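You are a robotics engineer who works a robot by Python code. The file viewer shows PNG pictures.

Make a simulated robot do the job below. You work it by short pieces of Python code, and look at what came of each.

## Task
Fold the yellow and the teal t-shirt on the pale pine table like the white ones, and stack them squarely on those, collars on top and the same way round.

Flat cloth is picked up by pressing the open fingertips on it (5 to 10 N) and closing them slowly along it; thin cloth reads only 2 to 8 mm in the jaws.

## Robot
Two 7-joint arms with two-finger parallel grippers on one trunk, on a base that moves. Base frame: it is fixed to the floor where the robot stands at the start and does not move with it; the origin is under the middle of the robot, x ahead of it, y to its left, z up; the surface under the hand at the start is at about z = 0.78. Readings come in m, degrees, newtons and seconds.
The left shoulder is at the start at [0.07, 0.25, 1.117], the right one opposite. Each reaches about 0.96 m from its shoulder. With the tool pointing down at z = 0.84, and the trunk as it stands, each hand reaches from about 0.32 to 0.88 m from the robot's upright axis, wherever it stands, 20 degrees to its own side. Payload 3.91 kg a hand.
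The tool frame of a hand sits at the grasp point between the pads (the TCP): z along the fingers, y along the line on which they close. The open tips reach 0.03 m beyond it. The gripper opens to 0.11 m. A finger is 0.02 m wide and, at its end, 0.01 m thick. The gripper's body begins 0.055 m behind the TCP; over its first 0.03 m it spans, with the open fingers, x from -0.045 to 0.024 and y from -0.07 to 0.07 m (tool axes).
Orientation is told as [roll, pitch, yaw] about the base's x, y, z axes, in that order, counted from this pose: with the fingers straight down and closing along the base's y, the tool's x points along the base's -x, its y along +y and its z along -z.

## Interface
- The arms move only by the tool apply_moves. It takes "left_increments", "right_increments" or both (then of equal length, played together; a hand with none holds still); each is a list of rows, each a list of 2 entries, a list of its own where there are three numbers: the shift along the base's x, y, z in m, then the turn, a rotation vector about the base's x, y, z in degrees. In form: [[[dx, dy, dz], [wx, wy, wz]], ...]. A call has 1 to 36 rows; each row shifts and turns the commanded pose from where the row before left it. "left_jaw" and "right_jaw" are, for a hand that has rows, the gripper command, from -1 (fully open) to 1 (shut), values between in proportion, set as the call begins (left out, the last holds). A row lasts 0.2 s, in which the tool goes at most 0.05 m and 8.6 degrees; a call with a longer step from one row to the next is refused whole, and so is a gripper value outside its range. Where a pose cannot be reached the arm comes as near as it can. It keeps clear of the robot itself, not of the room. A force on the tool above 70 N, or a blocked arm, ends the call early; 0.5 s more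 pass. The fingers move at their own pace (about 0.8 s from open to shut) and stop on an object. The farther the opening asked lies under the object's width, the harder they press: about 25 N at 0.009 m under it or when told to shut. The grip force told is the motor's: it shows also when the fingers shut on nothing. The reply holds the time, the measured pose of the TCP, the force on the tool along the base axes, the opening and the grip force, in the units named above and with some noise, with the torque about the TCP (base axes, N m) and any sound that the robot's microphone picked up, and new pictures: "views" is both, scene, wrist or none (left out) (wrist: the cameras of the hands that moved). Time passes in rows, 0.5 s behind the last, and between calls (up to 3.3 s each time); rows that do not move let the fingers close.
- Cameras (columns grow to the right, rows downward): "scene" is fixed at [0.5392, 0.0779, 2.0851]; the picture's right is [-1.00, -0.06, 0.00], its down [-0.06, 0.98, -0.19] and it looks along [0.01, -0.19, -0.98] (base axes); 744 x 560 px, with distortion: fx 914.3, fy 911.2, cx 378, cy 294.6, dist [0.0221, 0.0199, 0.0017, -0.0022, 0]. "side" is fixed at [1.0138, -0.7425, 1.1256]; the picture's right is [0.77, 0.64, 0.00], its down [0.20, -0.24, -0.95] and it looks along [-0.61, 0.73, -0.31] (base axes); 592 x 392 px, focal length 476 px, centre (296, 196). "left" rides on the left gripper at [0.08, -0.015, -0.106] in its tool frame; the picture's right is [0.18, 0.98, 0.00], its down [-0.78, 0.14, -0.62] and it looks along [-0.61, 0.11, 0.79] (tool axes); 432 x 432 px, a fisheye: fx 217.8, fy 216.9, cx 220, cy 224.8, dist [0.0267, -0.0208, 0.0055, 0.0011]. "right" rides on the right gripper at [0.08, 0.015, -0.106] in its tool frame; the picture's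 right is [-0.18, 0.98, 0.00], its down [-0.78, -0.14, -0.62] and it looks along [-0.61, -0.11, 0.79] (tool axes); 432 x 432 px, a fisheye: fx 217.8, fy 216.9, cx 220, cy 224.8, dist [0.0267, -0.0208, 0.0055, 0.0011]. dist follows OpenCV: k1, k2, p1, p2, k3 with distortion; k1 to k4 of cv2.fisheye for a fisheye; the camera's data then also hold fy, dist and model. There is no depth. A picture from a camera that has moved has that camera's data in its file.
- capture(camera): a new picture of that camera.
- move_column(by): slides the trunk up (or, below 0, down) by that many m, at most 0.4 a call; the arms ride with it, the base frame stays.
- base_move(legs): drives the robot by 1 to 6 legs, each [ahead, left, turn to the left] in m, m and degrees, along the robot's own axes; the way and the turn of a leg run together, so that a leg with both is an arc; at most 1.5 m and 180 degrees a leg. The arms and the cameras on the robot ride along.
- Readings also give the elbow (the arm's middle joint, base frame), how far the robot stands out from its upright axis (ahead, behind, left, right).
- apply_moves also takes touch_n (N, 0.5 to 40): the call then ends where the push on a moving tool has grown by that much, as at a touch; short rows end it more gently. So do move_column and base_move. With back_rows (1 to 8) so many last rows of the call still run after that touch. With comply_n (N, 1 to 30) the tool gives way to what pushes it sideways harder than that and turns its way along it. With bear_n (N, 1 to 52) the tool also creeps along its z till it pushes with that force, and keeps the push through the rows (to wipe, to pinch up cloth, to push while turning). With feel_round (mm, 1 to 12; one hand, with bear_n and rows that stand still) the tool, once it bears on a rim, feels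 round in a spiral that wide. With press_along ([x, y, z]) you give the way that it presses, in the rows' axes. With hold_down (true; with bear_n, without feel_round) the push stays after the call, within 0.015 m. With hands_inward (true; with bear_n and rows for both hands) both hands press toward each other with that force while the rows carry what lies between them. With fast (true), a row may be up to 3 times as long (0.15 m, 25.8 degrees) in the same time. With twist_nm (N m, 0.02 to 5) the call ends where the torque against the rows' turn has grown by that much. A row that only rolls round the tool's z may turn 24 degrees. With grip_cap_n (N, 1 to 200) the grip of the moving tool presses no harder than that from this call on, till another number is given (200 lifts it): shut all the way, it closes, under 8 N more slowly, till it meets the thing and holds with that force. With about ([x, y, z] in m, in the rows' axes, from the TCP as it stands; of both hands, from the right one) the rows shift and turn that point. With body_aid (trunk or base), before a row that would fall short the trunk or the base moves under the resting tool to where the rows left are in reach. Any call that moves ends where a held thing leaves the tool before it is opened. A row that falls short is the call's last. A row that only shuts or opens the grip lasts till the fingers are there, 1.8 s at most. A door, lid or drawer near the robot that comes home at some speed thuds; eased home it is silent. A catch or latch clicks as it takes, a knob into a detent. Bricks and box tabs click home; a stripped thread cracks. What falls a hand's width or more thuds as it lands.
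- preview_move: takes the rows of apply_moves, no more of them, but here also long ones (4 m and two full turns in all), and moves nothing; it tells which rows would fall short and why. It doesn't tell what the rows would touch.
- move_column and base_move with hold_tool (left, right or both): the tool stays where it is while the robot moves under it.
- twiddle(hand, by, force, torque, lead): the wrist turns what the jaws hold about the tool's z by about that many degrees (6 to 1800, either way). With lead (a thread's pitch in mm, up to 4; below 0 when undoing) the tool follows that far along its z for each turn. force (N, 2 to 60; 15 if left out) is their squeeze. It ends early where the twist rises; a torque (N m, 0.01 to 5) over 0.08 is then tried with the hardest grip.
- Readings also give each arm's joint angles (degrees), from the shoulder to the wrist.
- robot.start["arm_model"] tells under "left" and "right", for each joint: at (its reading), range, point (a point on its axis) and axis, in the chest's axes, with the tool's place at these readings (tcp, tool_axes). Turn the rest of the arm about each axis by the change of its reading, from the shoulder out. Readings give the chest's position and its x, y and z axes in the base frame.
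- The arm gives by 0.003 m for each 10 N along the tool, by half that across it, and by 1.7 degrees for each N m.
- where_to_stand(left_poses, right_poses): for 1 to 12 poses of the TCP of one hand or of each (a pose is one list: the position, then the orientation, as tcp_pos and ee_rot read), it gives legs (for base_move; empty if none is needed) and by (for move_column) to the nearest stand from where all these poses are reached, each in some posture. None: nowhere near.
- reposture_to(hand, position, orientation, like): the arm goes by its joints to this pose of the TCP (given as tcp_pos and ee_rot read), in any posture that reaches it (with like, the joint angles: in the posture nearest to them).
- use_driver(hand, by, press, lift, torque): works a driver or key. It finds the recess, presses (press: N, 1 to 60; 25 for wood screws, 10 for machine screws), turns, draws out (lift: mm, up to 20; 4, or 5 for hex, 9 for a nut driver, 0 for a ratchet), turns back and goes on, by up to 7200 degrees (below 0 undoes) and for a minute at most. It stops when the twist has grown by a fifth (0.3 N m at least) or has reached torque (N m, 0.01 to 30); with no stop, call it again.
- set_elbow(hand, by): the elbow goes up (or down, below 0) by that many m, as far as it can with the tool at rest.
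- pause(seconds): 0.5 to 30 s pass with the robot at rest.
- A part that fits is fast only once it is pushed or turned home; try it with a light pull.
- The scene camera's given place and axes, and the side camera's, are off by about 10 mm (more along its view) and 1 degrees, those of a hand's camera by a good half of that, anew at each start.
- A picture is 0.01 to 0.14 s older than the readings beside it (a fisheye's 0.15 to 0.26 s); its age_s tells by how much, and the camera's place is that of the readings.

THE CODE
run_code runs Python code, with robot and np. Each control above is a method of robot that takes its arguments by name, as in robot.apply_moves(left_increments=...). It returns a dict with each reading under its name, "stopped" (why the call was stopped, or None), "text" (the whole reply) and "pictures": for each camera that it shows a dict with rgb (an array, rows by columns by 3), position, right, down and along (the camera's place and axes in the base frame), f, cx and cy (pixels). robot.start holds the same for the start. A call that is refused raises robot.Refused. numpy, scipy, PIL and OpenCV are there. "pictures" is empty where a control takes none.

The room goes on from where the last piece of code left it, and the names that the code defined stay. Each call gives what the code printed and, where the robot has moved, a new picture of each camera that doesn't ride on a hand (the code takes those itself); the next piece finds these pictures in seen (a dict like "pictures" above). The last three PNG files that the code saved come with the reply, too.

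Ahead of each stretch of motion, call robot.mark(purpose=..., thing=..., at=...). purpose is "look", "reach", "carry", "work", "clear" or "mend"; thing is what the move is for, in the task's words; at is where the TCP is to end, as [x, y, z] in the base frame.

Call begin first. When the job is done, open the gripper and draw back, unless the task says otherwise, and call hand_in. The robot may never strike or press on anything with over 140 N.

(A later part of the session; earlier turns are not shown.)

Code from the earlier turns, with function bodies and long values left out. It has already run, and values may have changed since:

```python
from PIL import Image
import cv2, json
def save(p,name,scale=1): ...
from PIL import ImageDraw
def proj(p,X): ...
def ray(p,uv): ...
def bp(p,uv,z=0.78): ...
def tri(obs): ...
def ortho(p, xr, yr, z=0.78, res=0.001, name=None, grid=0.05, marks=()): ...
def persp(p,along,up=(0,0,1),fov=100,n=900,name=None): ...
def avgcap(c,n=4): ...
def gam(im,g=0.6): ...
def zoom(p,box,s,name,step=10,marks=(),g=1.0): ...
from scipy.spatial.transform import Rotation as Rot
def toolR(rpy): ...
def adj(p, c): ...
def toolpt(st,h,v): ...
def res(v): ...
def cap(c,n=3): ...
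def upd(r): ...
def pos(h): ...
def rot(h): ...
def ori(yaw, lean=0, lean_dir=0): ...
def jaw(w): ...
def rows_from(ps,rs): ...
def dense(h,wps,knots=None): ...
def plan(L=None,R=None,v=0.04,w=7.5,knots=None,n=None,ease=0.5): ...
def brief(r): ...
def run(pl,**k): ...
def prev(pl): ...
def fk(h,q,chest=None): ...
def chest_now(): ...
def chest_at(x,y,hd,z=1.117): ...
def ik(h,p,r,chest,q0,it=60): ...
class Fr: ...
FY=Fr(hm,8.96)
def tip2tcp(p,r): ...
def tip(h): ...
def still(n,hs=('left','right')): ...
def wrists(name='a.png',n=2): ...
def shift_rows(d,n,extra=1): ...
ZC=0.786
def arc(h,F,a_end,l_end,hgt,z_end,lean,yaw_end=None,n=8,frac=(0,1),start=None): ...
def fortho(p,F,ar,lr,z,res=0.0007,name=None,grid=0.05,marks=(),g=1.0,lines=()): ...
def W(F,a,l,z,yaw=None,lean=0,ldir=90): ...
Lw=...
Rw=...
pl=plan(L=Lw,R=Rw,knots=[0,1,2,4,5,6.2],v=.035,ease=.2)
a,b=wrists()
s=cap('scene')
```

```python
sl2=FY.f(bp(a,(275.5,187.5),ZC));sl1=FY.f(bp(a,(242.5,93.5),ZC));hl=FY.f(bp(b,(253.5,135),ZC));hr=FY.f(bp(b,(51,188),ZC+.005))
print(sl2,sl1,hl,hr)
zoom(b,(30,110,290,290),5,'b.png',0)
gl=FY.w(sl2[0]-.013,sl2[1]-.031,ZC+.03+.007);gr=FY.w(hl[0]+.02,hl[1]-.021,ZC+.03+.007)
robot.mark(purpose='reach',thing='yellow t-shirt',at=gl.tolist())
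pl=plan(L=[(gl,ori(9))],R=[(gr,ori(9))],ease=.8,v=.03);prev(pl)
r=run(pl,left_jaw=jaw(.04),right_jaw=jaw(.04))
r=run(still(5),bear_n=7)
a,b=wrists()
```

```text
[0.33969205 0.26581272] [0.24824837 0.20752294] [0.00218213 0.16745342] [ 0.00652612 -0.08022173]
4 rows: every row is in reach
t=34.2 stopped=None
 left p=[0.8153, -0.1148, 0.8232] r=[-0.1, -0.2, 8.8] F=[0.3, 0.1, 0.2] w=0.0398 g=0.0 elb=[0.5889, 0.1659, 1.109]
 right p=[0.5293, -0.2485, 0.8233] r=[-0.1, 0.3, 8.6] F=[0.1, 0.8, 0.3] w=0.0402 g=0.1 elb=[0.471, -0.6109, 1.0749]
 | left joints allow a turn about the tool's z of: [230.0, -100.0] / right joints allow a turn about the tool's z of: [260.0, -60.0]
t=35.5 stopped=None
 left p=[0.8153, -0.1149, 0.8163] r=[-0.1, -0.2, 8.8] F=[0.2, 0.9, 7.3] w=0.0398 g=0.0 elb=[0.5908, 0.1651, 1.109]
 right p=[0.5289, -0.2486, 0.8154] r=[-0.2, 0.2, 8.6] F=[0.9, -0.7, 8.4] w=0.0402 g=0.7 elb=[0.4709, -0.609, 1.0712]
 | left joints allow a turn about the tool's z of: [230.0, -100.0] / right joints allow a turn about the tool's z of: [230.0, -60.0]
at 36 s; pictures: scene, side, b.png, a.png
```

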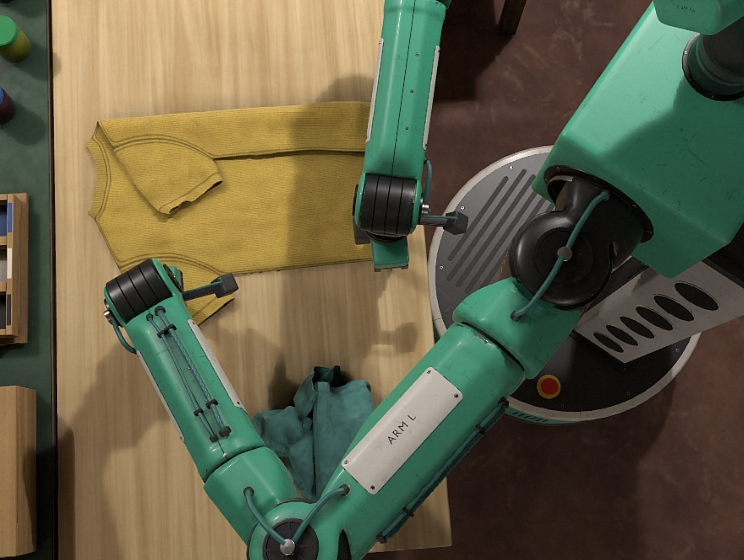

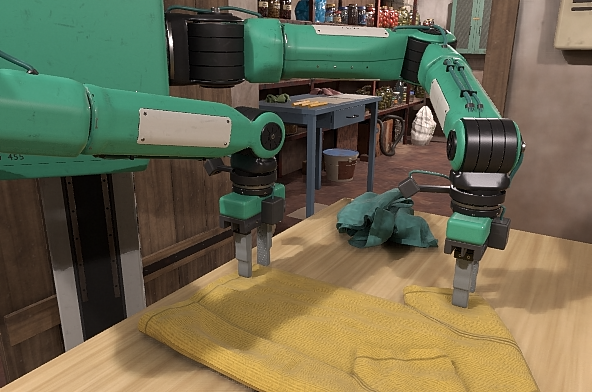

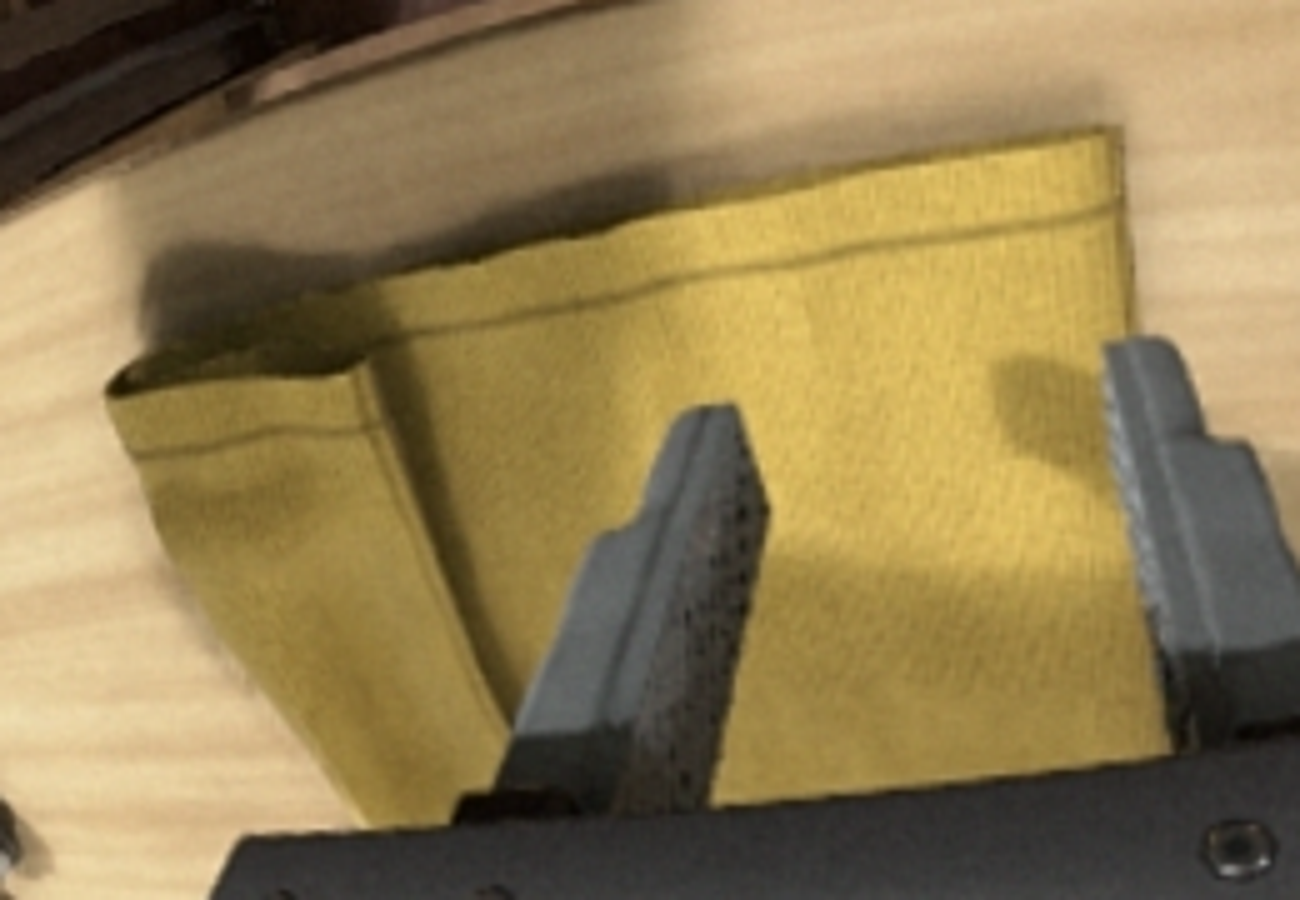

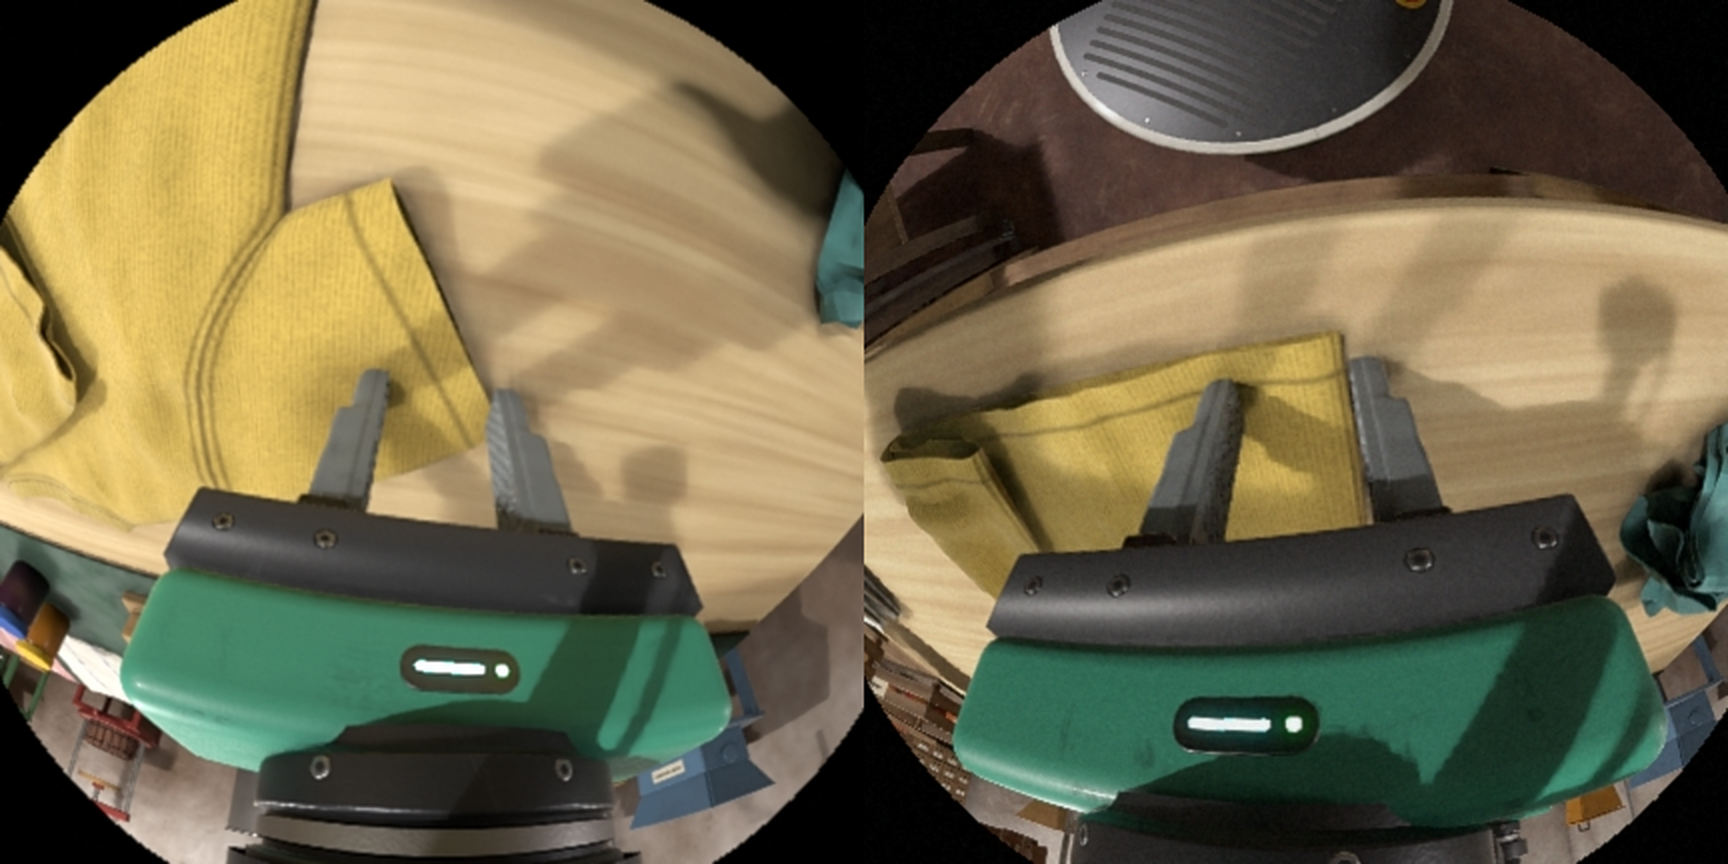

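```python
d=np.r_[-FY.lat*.016,0]
robot.mark(purpose='work',thing='yellow t-shirt',at=(pos('left')+d).tolist())
r=run({'left_increments':shift_rows(d,2,4),'right_increments':shift_rows(d,2,4)},bear_n=7,left_jaw=1,right_jaw=1,grip_cap_n=25)
a,b=wrists()
print(FY.f(tip('left')),FY.f(tip('right')))
s=cap('scene');fortho(s,FY,(-.08,.52),(-.2,.32),ZC+.004,name='b.png')
Lw=arc('left',FY,0.331,-0.030,0.088,ZC+.026,-0+20);Rw=arc('right',FY,0.021,0.060,0.028,ZC+.018,20)
pl=plan(L=Lw,R=Rw,knots=np.arange(9),v=.028);prev(pl)
```

```text
t=37.0 stopped=None
 left p=[0.8175, -0.1309, 0.8166] r=[-0.2, -0.3, 8.9] F=[0.0, 1.2, 9.2] w=0.0031 g=24.5 elb=[0.6019, 0.156, 1.1082]
 right p=[0.5311, -0.2645, 0.8155] r=[-0.2, 0.1, 8.8] F=[0.6, 0.3, 5.1] w=0.0035 g=9.6 elb=[0.4699, -0.6241, 1.0729]
 | left joints allow a turn about the tool's z of: [230.0, -100.0] / right joints allow a turn about the tool's z of: [280.0, -60.0]
[0.32563417 0.21899404] [0.02171189 0.13162996]
17 rows: every row is in reach
at 37 s; pictures: scene, side, a.png, b.png
```

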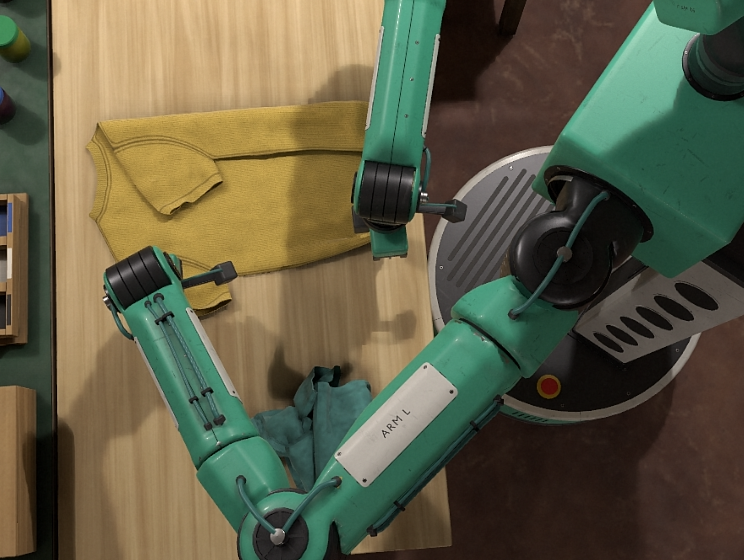

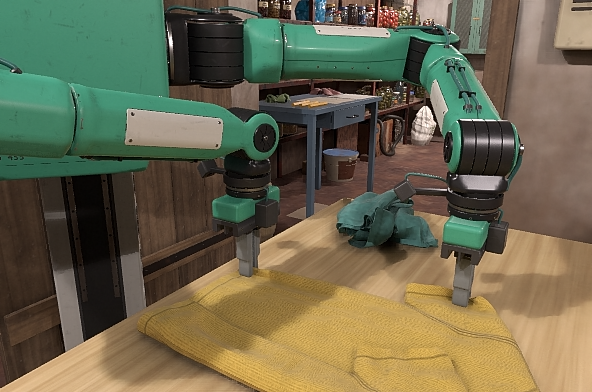

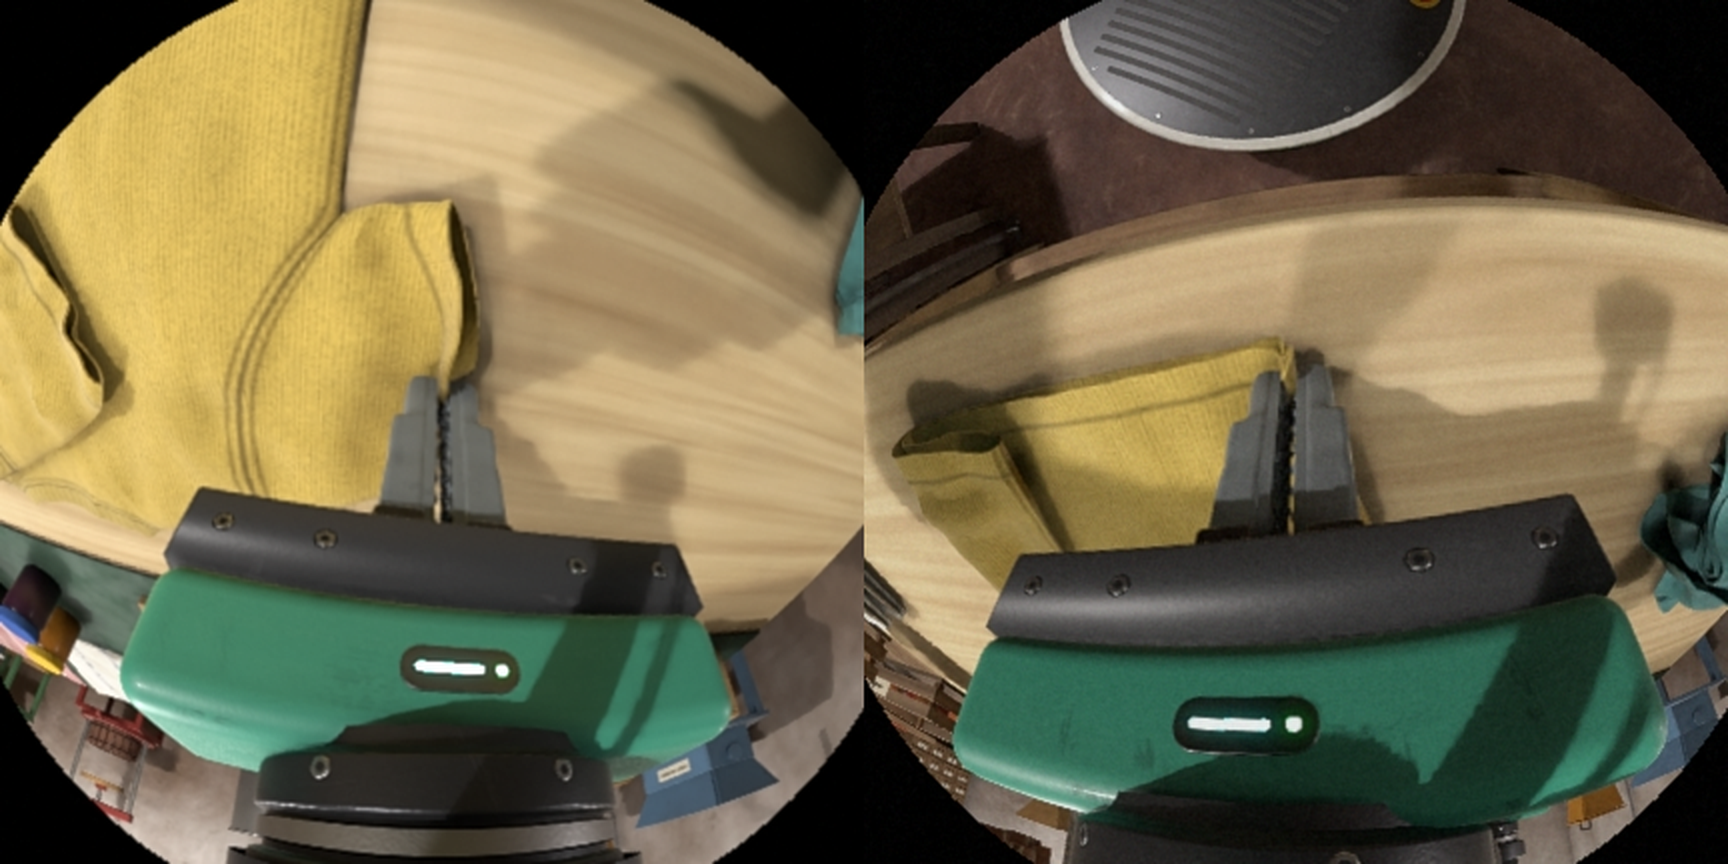

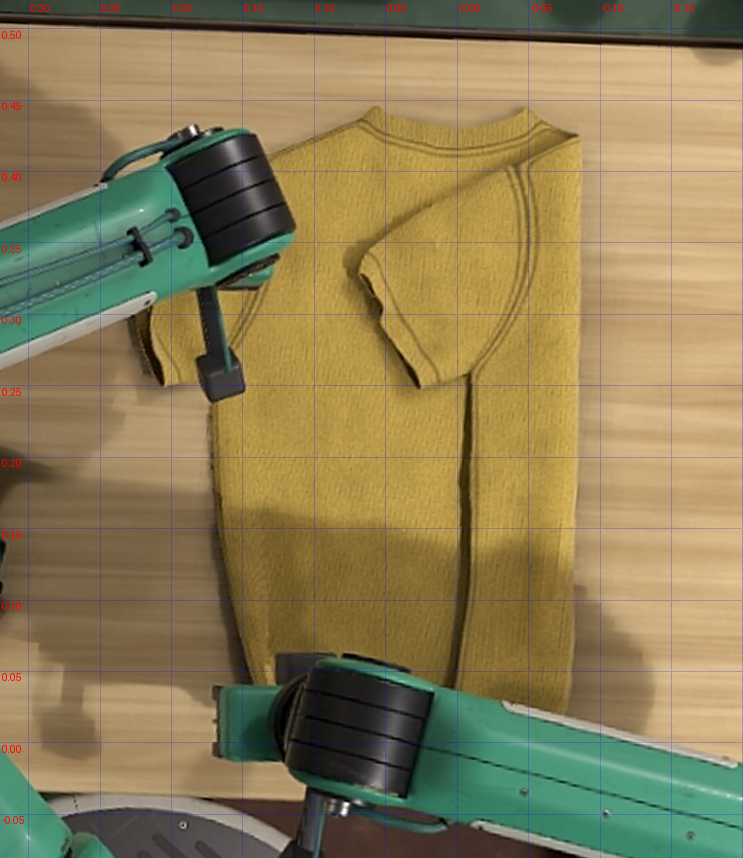

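```python
Lw=arc('left',FY,0.331,-0.033,0.090,ZC+.026,15);Rw=arc('right',FY,0.021,0.060,0.028,ZC+.017,15)
pl=plan(L=Lw,R=Rw,knots=np.arange(9),v=.028)
robot.mark(purpose='work',thing='yellow t-shirt',at=Lw[-1][0].tolist())
r=run(pl)
a,b=wrists()
s=cap('scene');fortho(s,FY,(-.08,.52),(-.2,.32),ZC+.004,name='b.png')
```

```text
t=40.9 stopped=None
 left p=[0.8635, -0.3866, 0.8377] r=[15.0, 0.2, 9.1] F=[0.3, -0.1, -0.6] w=0.0031 g=25.2 elb=[0.7369, -0.096, 1.104]
 right p=[0.5438, -0.3442, 0.8301] r=[15.0, 0.0, 9.0] F=[0.6, 0.5, 0.6] w=0.0035 g=9.5 elb=[0.431, -0.7419, 1.0491]
 | left joints allow a turn about the tool's z of: [250.0, -90.0] / right joints allow a turn about the tool's z of: [290.0, -50.0]
at 45 s; pictures: scene, side, a.png, b.png
```

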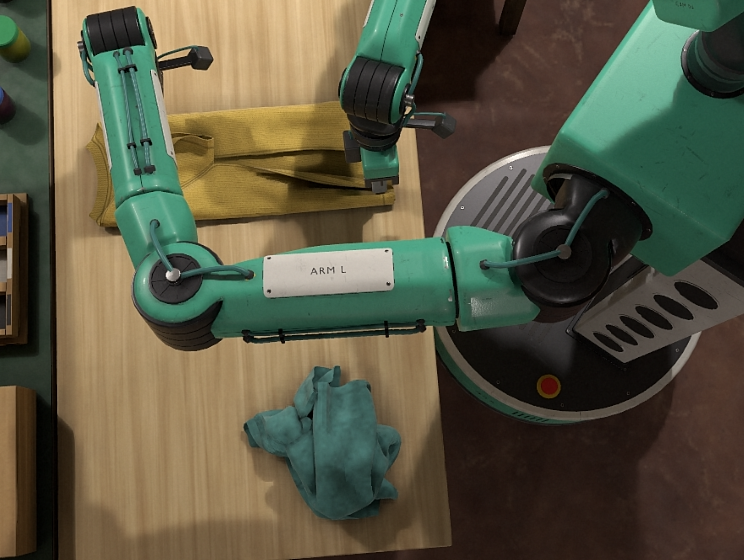

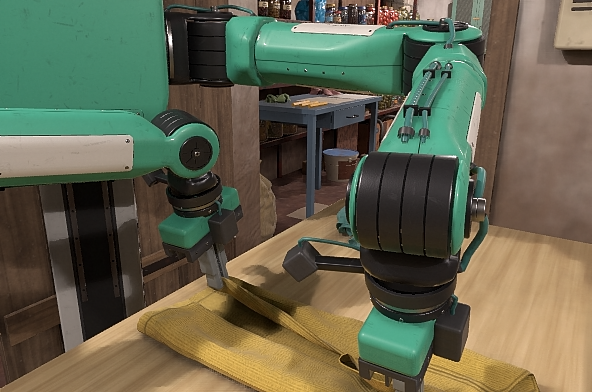

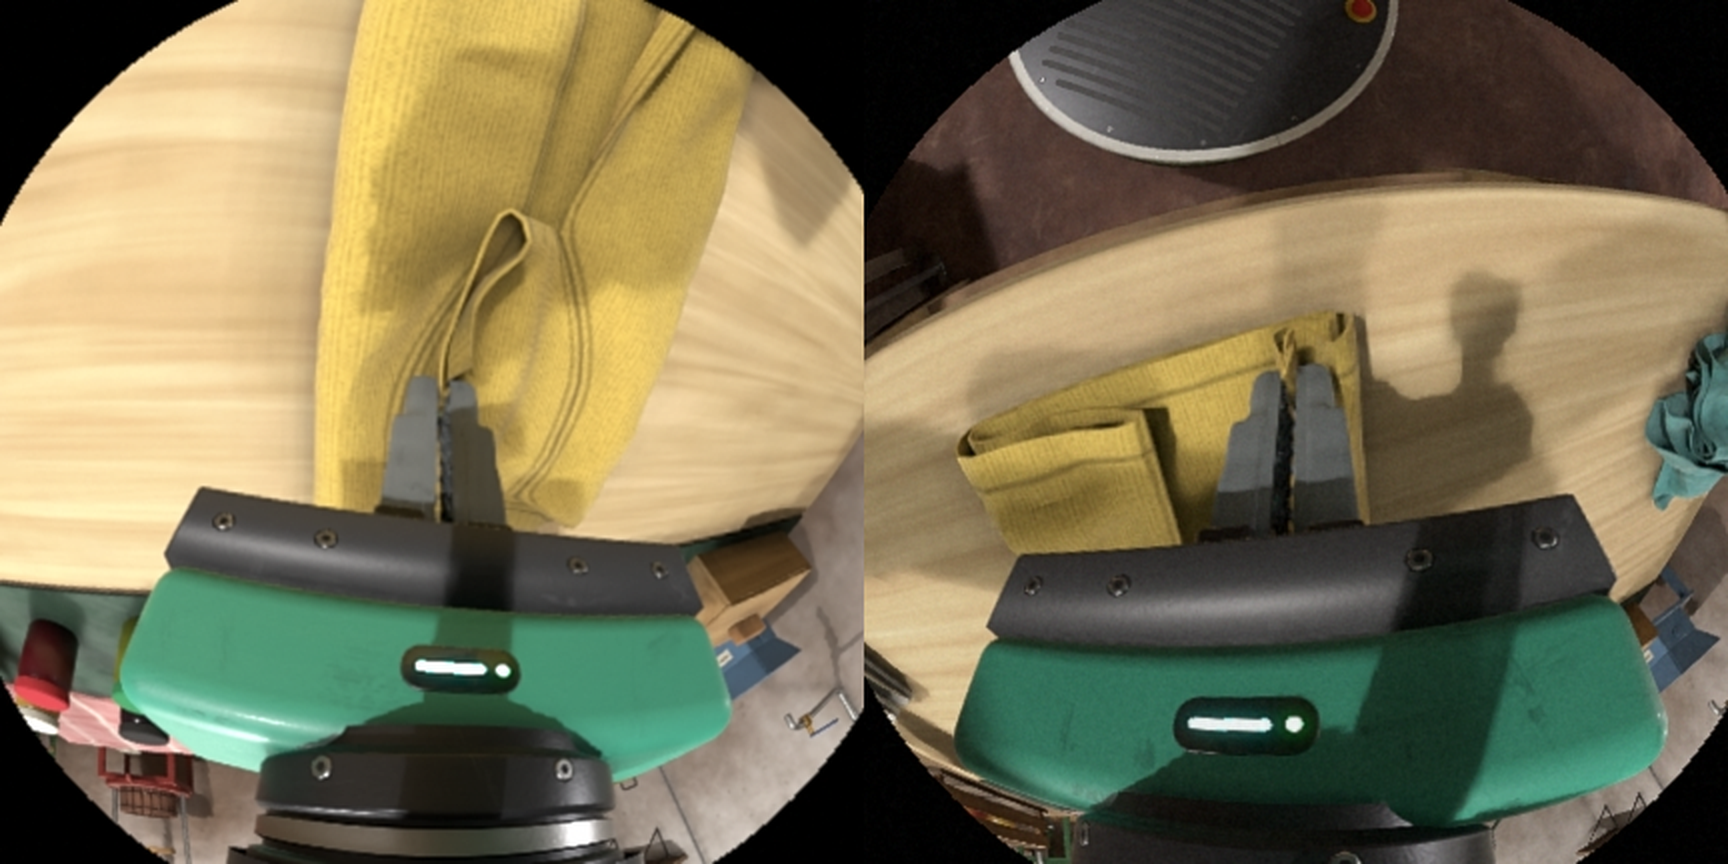

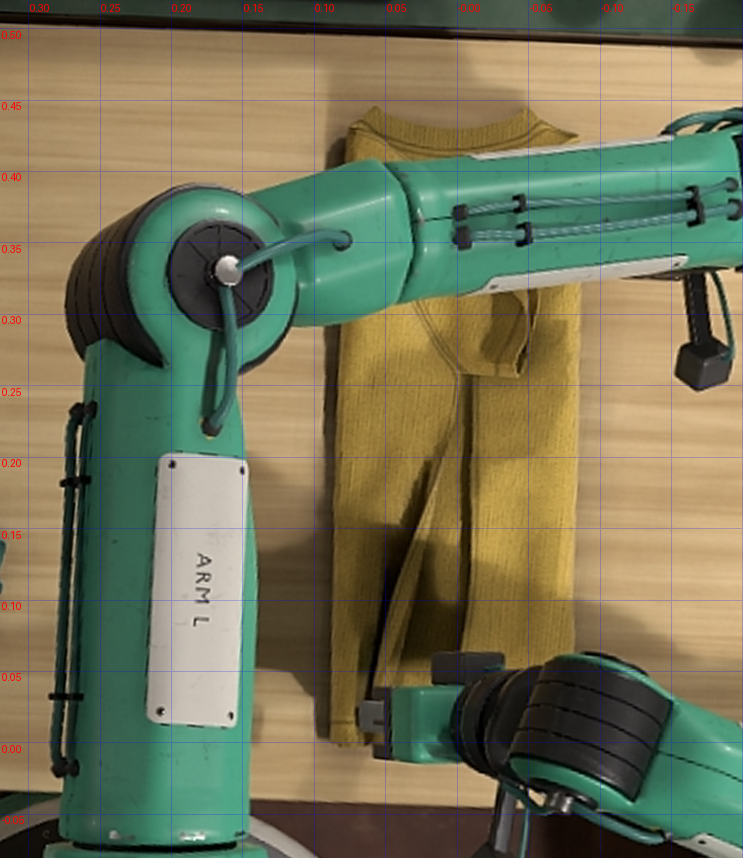

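```python
Lw=[W(FY,.331,-.030,ZC+.030,lean=0),W(FY,.331,-.034,ZC+.028,lean=15),W(FY,.331,-.095,ZC+.026,lean=15),W(FY,.335,-.105,ZC+.055,lean=10),W(FY,.345,-.04,ZC+.085,yaw=-36),W(FY,.35,0,ZC+.07,yaw=-81)]
Rw=[W(FY,.021,.060,ZC+.021,lean=0),W(FY,.021,.055,ZC+.021,lean=18),W(FY,.021,-.005,ZC+.021,lean=18),W(FY,.03,-.015,ZC+.055,lean=10),W(FY,.06,-.005,ZC+.085,yaw=-36),W(FY,.09,.003,ZC+.07,yaw=-81)]
pl=plan(L=Lw,R=Rw,knots=[0,1,2,4,5,8,11],v=.035,w=8.3,ease=.1);prev(pl)
robot.mark(purpose='clear',thing='yellow t-shirt',at=Lw[-1][0].tolist())
r=run(pl,left_jaw=jaw(.04),right_jaw=jaw(.04))
a,b=wrists()
s=cap('scene');fortho(s,FY,(-.08,.52),(-.2,.32),ZC+.004,name='b.png')
```

```text
24 rows: every row is in reach
t=54.1 stopped=None
 left p=[0.8761, -0.3431, 0.8862] r=[0.0, 0.0, -81.2] F=[0.1, 0.2, -0.2] w=0.0402 g=0.1 elb=[0.7158, -0.0091, 1.1161]
 right p=[0.6183, -0.3799, 0.8857] r=[-0.2, 0.1, -81.4] F=[0.1, 0.5, 0.3] w=0.0406 g=0.0 elb=[0.4509, -0.71, 1.1199]
 | left joints allow a turn about the tool's z of: [150.0, -180.0] / right joints allow a turn about the tool's z of: [210.0, -140.0]
at 54 s; pictures: scene, side, a.png, b.png
```

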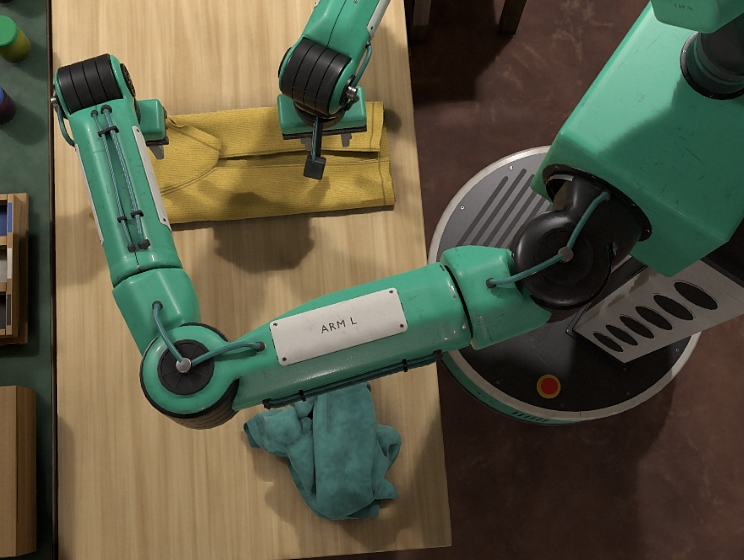

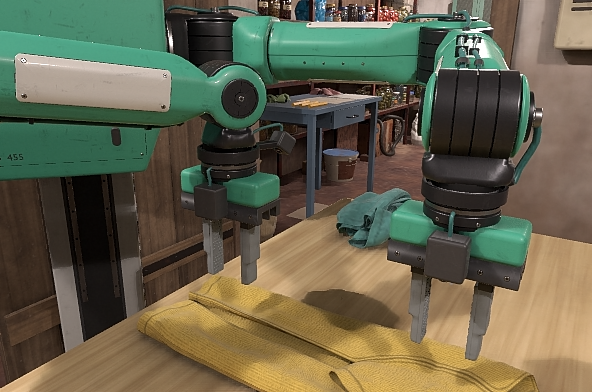

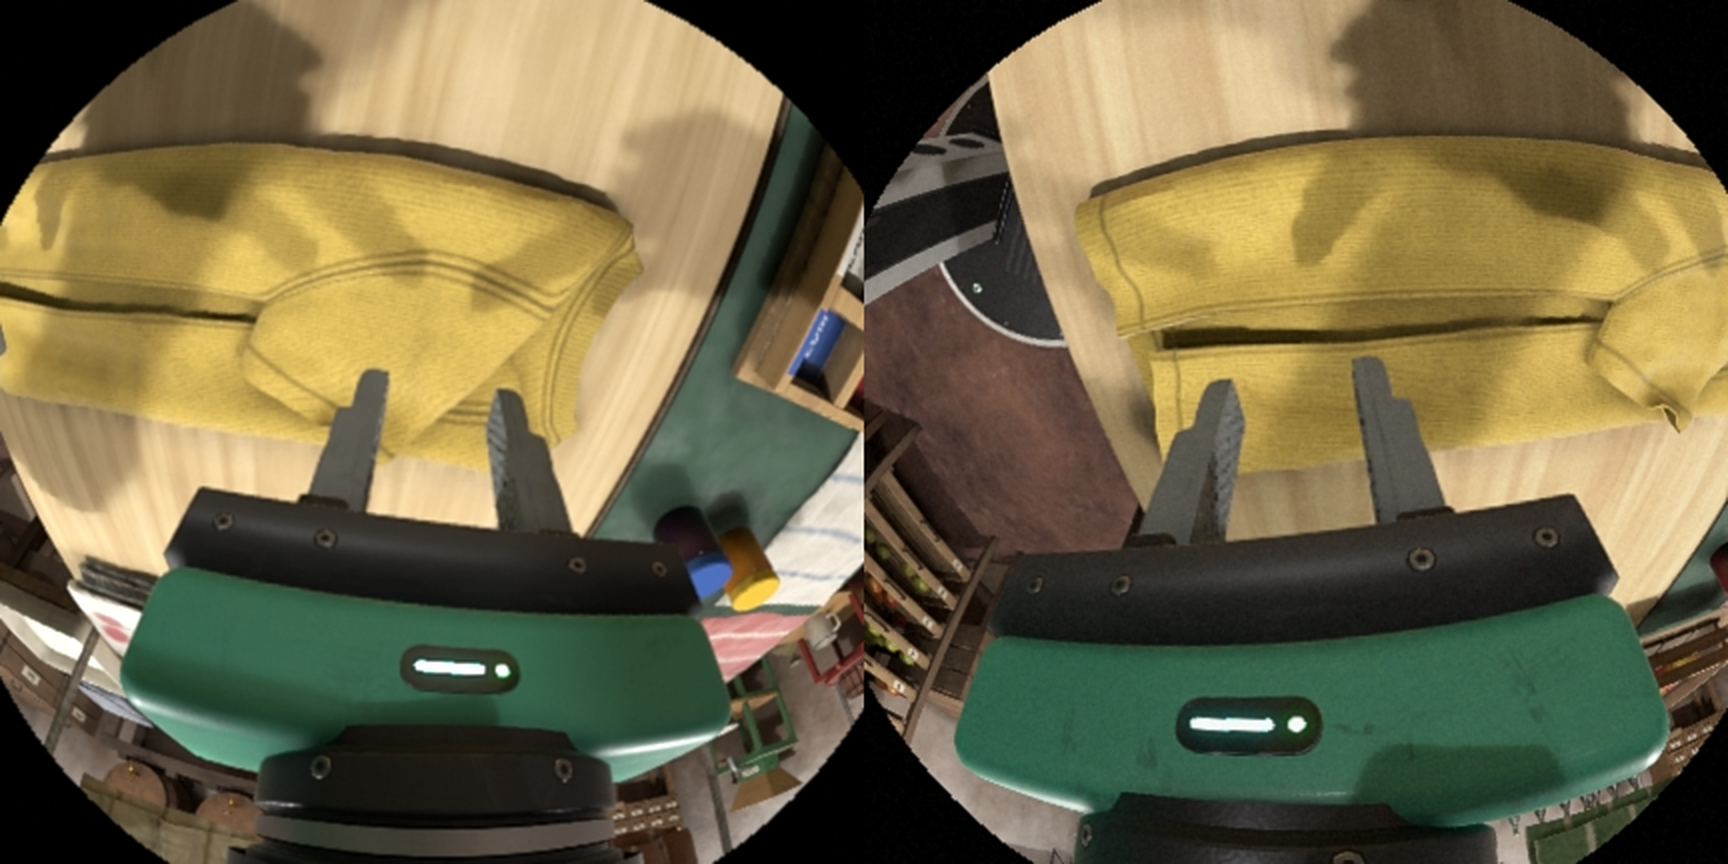

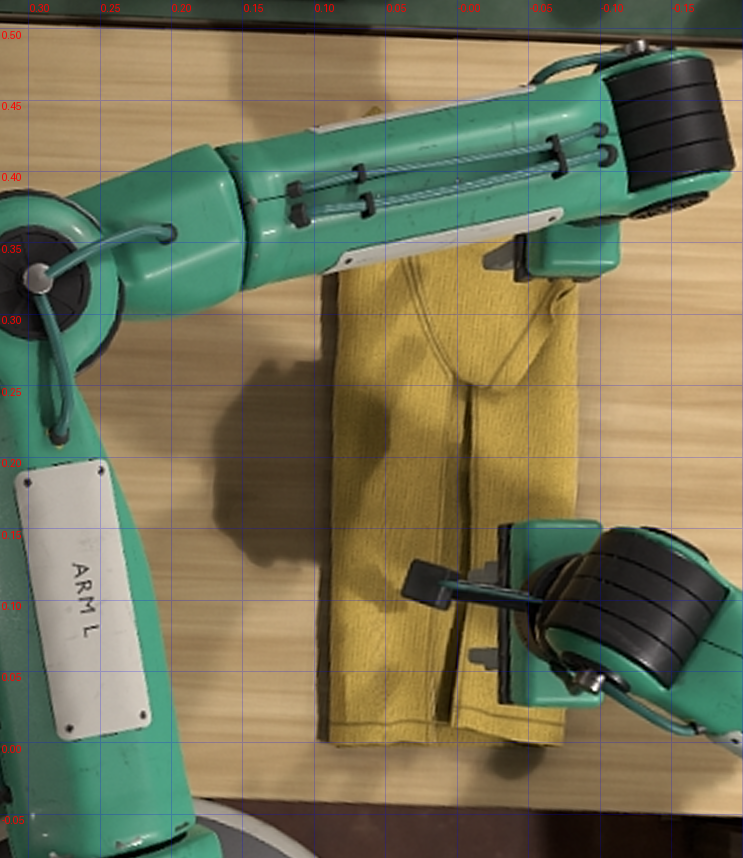

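```python
r=upd(robot.pause(seconds=0.5)) if False else None
print(pos('left'),pos('right'))
Lw=[W(FY,.35,0.002,ZC+.018,yaw=-81)];Rw=[W(FY,.09,.004,ZC+.014,yaw=-81)]
robot.mark(purpose='reach',thing='yellow t-shirt',at=Lw[-1][0].tolist())
r=run(plan(L=Lw,R=Rw,v=.02,ease=.8),left_jaw=-1,right_jaw=-1)
r=run(still(6),bear_n=4)
def rigid(hs,c0,c1,ang,n,f0=0,f1=1,P0=None):
    # rows that turn the hands rigidly about the vertical through c (moving c0->c1)
    out={}
    for h in hs:
        p0,r0=(pos(h),rot(h)) if P0 is None else P0[h];ps=[];rs=[]
        for t in np.linspace(f0,f1,n+1):
            Rz=Rot.from_euler('z',ang*t,degrees=True);c=np.r_[c0+(c1-c0)*t,0]
            ps.append(c+Rz.apply(p0-np.r_[c0,0]));rs.append(Rz*r0)
        out[h+'_increments']=rows_from(ps,rs)
    return out
P0={h:(pos(h),rot(h)) for h in('left','right')}
c0=FY.w(.22,.003,0)[:2];c1=FY.w(.15,.003,0)[:2]
prev(rigid(('left','right'),c0,c1,88,16,P0=P0))
robot.mark(purpose='work',thing='yellow t-shirt',at=FY.w(.15,.133,pos('left')[2]).tolist())
r=run(rigid(('left','right'),c0,c1,88,5,0,.25,P0=P0),bear_n=4)
a,b=wrists()
```

```text
[ 0.8761 -0.3431  0.8862] [ 0.6183 -0.3799  0.8857]
t=55.3 stopped=None
 left p=[0.875, -0.3415, 0.8334] r=[-0.1, 0.0, -80.6] F=[0.0, 0.3, 0.0] w=0.11 g=0.1 elb=[0.716, -0.011, 1.095]
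 right p=[0.6187, -0.3811, 0.8307] r=[0.2, 0.0, -80.9] F=[-0.1, 0.2, 0.4] w=0.11 g=0.0 elb=[0.4511, -0.7069, 1.0911]
 | left joints allow a turn about the tool's z of: [150.0, -180.0] / right joints allow a turn about the tool's z of: [220.0, -130.0]
t=56.8 stopped=None
 left p=[0.8755, -0.3419, 0.8239] r=[-0.1, 0.0, -80.6] F=[0.1, 0.3, 0.6] w=0.11 g=0.2 elb=[0.7169, -0.012, 1.091]
 right p=[0.6186, -0.3806, 0.8226] r=[0.1, 0.0, -80.9] F=[0.2, 0.4, 0.6] w=0.11 g=0.0 elb=[0.4511, -0.7061, 1.086]
 | left joints allow a turn about the tool's z of: [150.0, -180.0] / right joints allow a turn about the tool's z of: [220.0, -130.0]
16 rows: every row is in reach
t=58.3 stopped=None
 left p=[0.8417, -0.2972, 0.8205] r=[-0.2, -0.2, -58.7] F=[1.2, -0.4, 2.4] w=0.11 g=0.1 elb=[0.695, 0.037, 1.09]
 right p=[0.6178, -0.4298, 0.8188] r=[0.2, 0.1, -58.6] F=[-0.3, 1.0, 2.2] w=0.11 g=0.1 elb=[0.4349, -0.745, 1.0901]
 | left joints allow a turn about the tool's z of: [180.0, -160.0] / right joints allow a turn about the tool's z of: [230.0, -110.0]
at 58 s; pictures: scene, side, a.png
```

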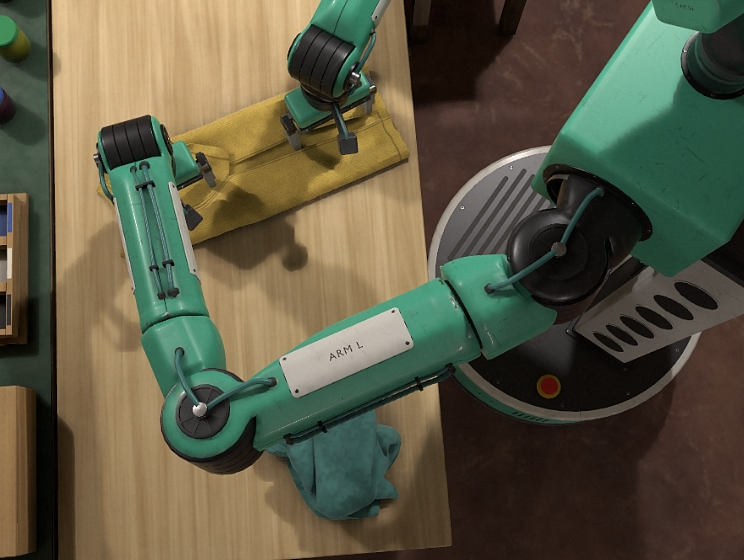

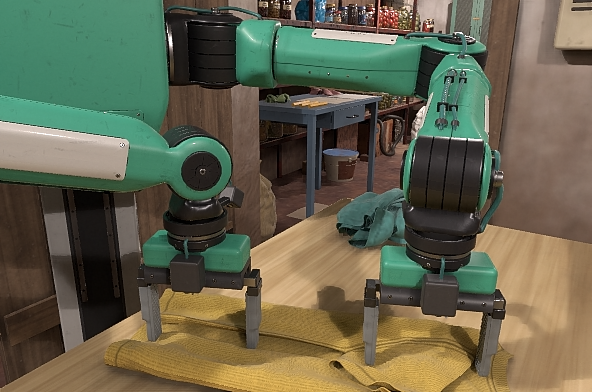

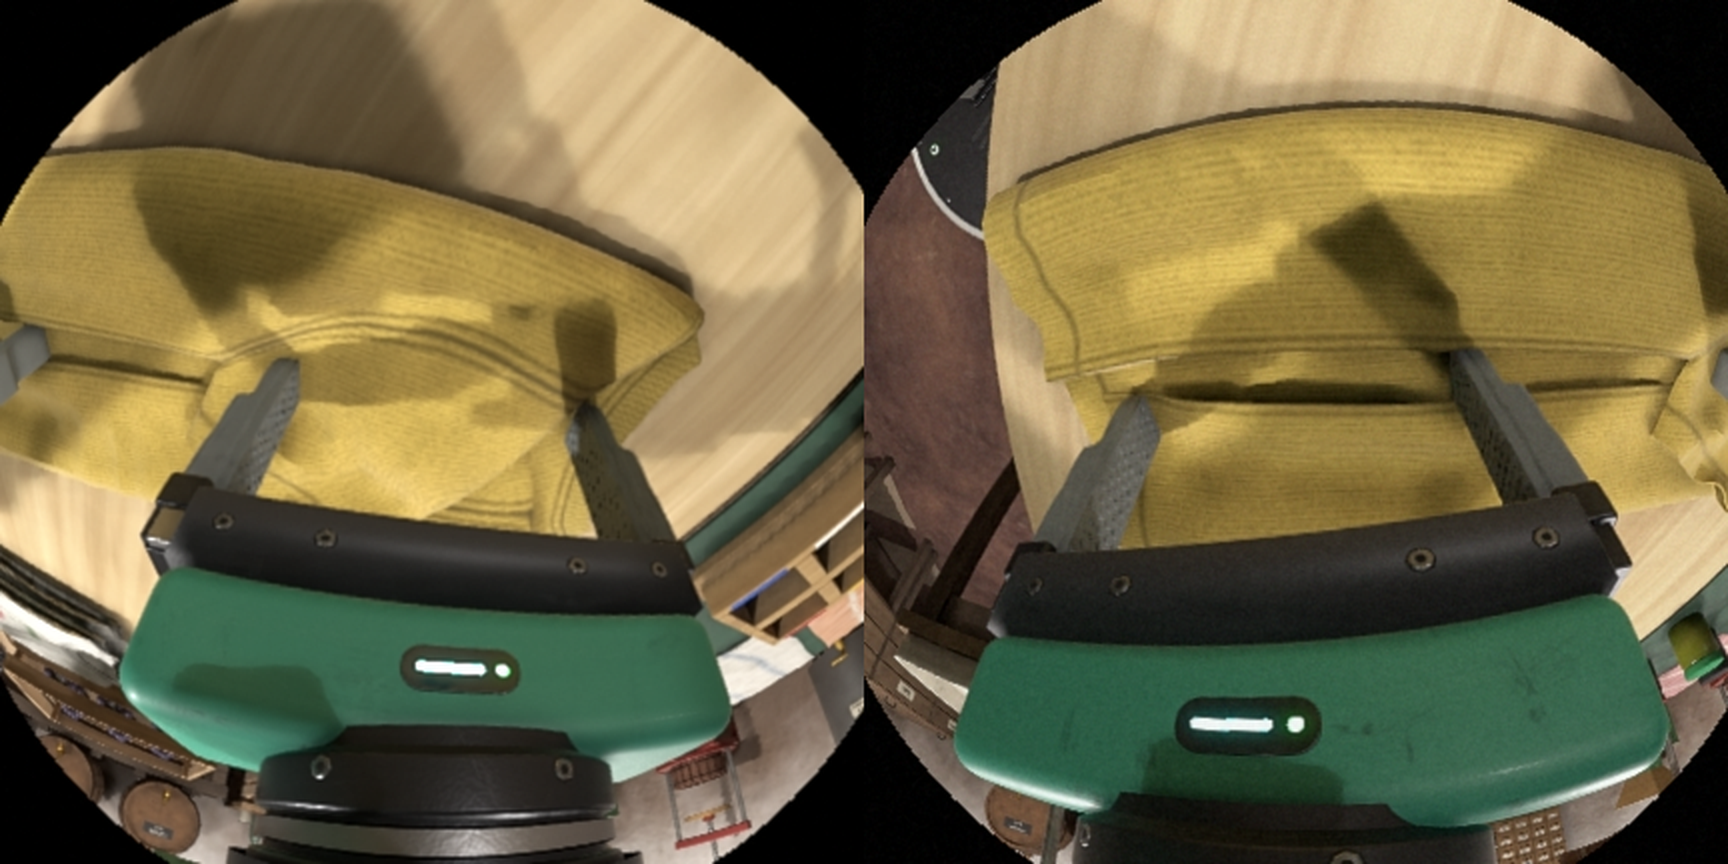

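```python
def rigid2(hs,c0,c1,ang,n,pw=1,ease=.5):
    out={};T=np.linspace(0,1,n+1);T=(1-ease)*T+ease*(1-np.cos(np.pi*T))/2
    for h in hs:
        p0,r0=pos(h),rot(h);ps=[];rs=[]
        for t in T:
            Rz=Rot.from_euler('z',ang*t,degrees=True);c=np.r_[c0+(c1-c0)*t**pw,0]
            ps.append(c+Rz.apply(p0-np.r_[c0,0]));rs.append(Rz*r0)
        out[h+'_increments']=rows_from(ps,rs)
    return out
cm_=(pos('left')+pos('right'))[:2]/2
pl=rigid2(('left','right'),cm_,c1,71,14,pw=2);prev(pl)
robot.mark(purpose='work',thing='yellow t-shirt',at=FY.w(.15,.133,pos('left')[2]).tolist())
r=run(pl,bear_n=4)
a,b=wrists()
FT=Fr((0.416,0.175),6.8)   # table frame: along = depth from the near edge, lat = 0 at the left end
s=cap('scene');fortho(s,FT,(-.08,.56),(-.85,-.1),ZC+.006,name='b.png')
```

```text
14 rows: every row is in reach
t=61.6 stopped=None
 left p=[0.6522, -0.2442, 0.8195] r=[-0.3, -0.2, 12.4] F=[1.4, 0.5, 4.0] w=0.11 g=0.0 elb=[0.6369, 0.12, 1.0849]
 right p=[0.7039, -0.4996, 0.8179] r=[-0.2, -0.1, 12.5] F=[-0.9, 0.4, 3.4] w=0.11 g=0.1 elb=[0.4341, -0.746, 1.0879]
 | left joints allow a turn about the tool's z of: [270.0, -70.0] / right joints allow a turn about the tool's z of: [320.0, -20.0]
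at 62 s; pictures: scene, side, a.png, b.png
```

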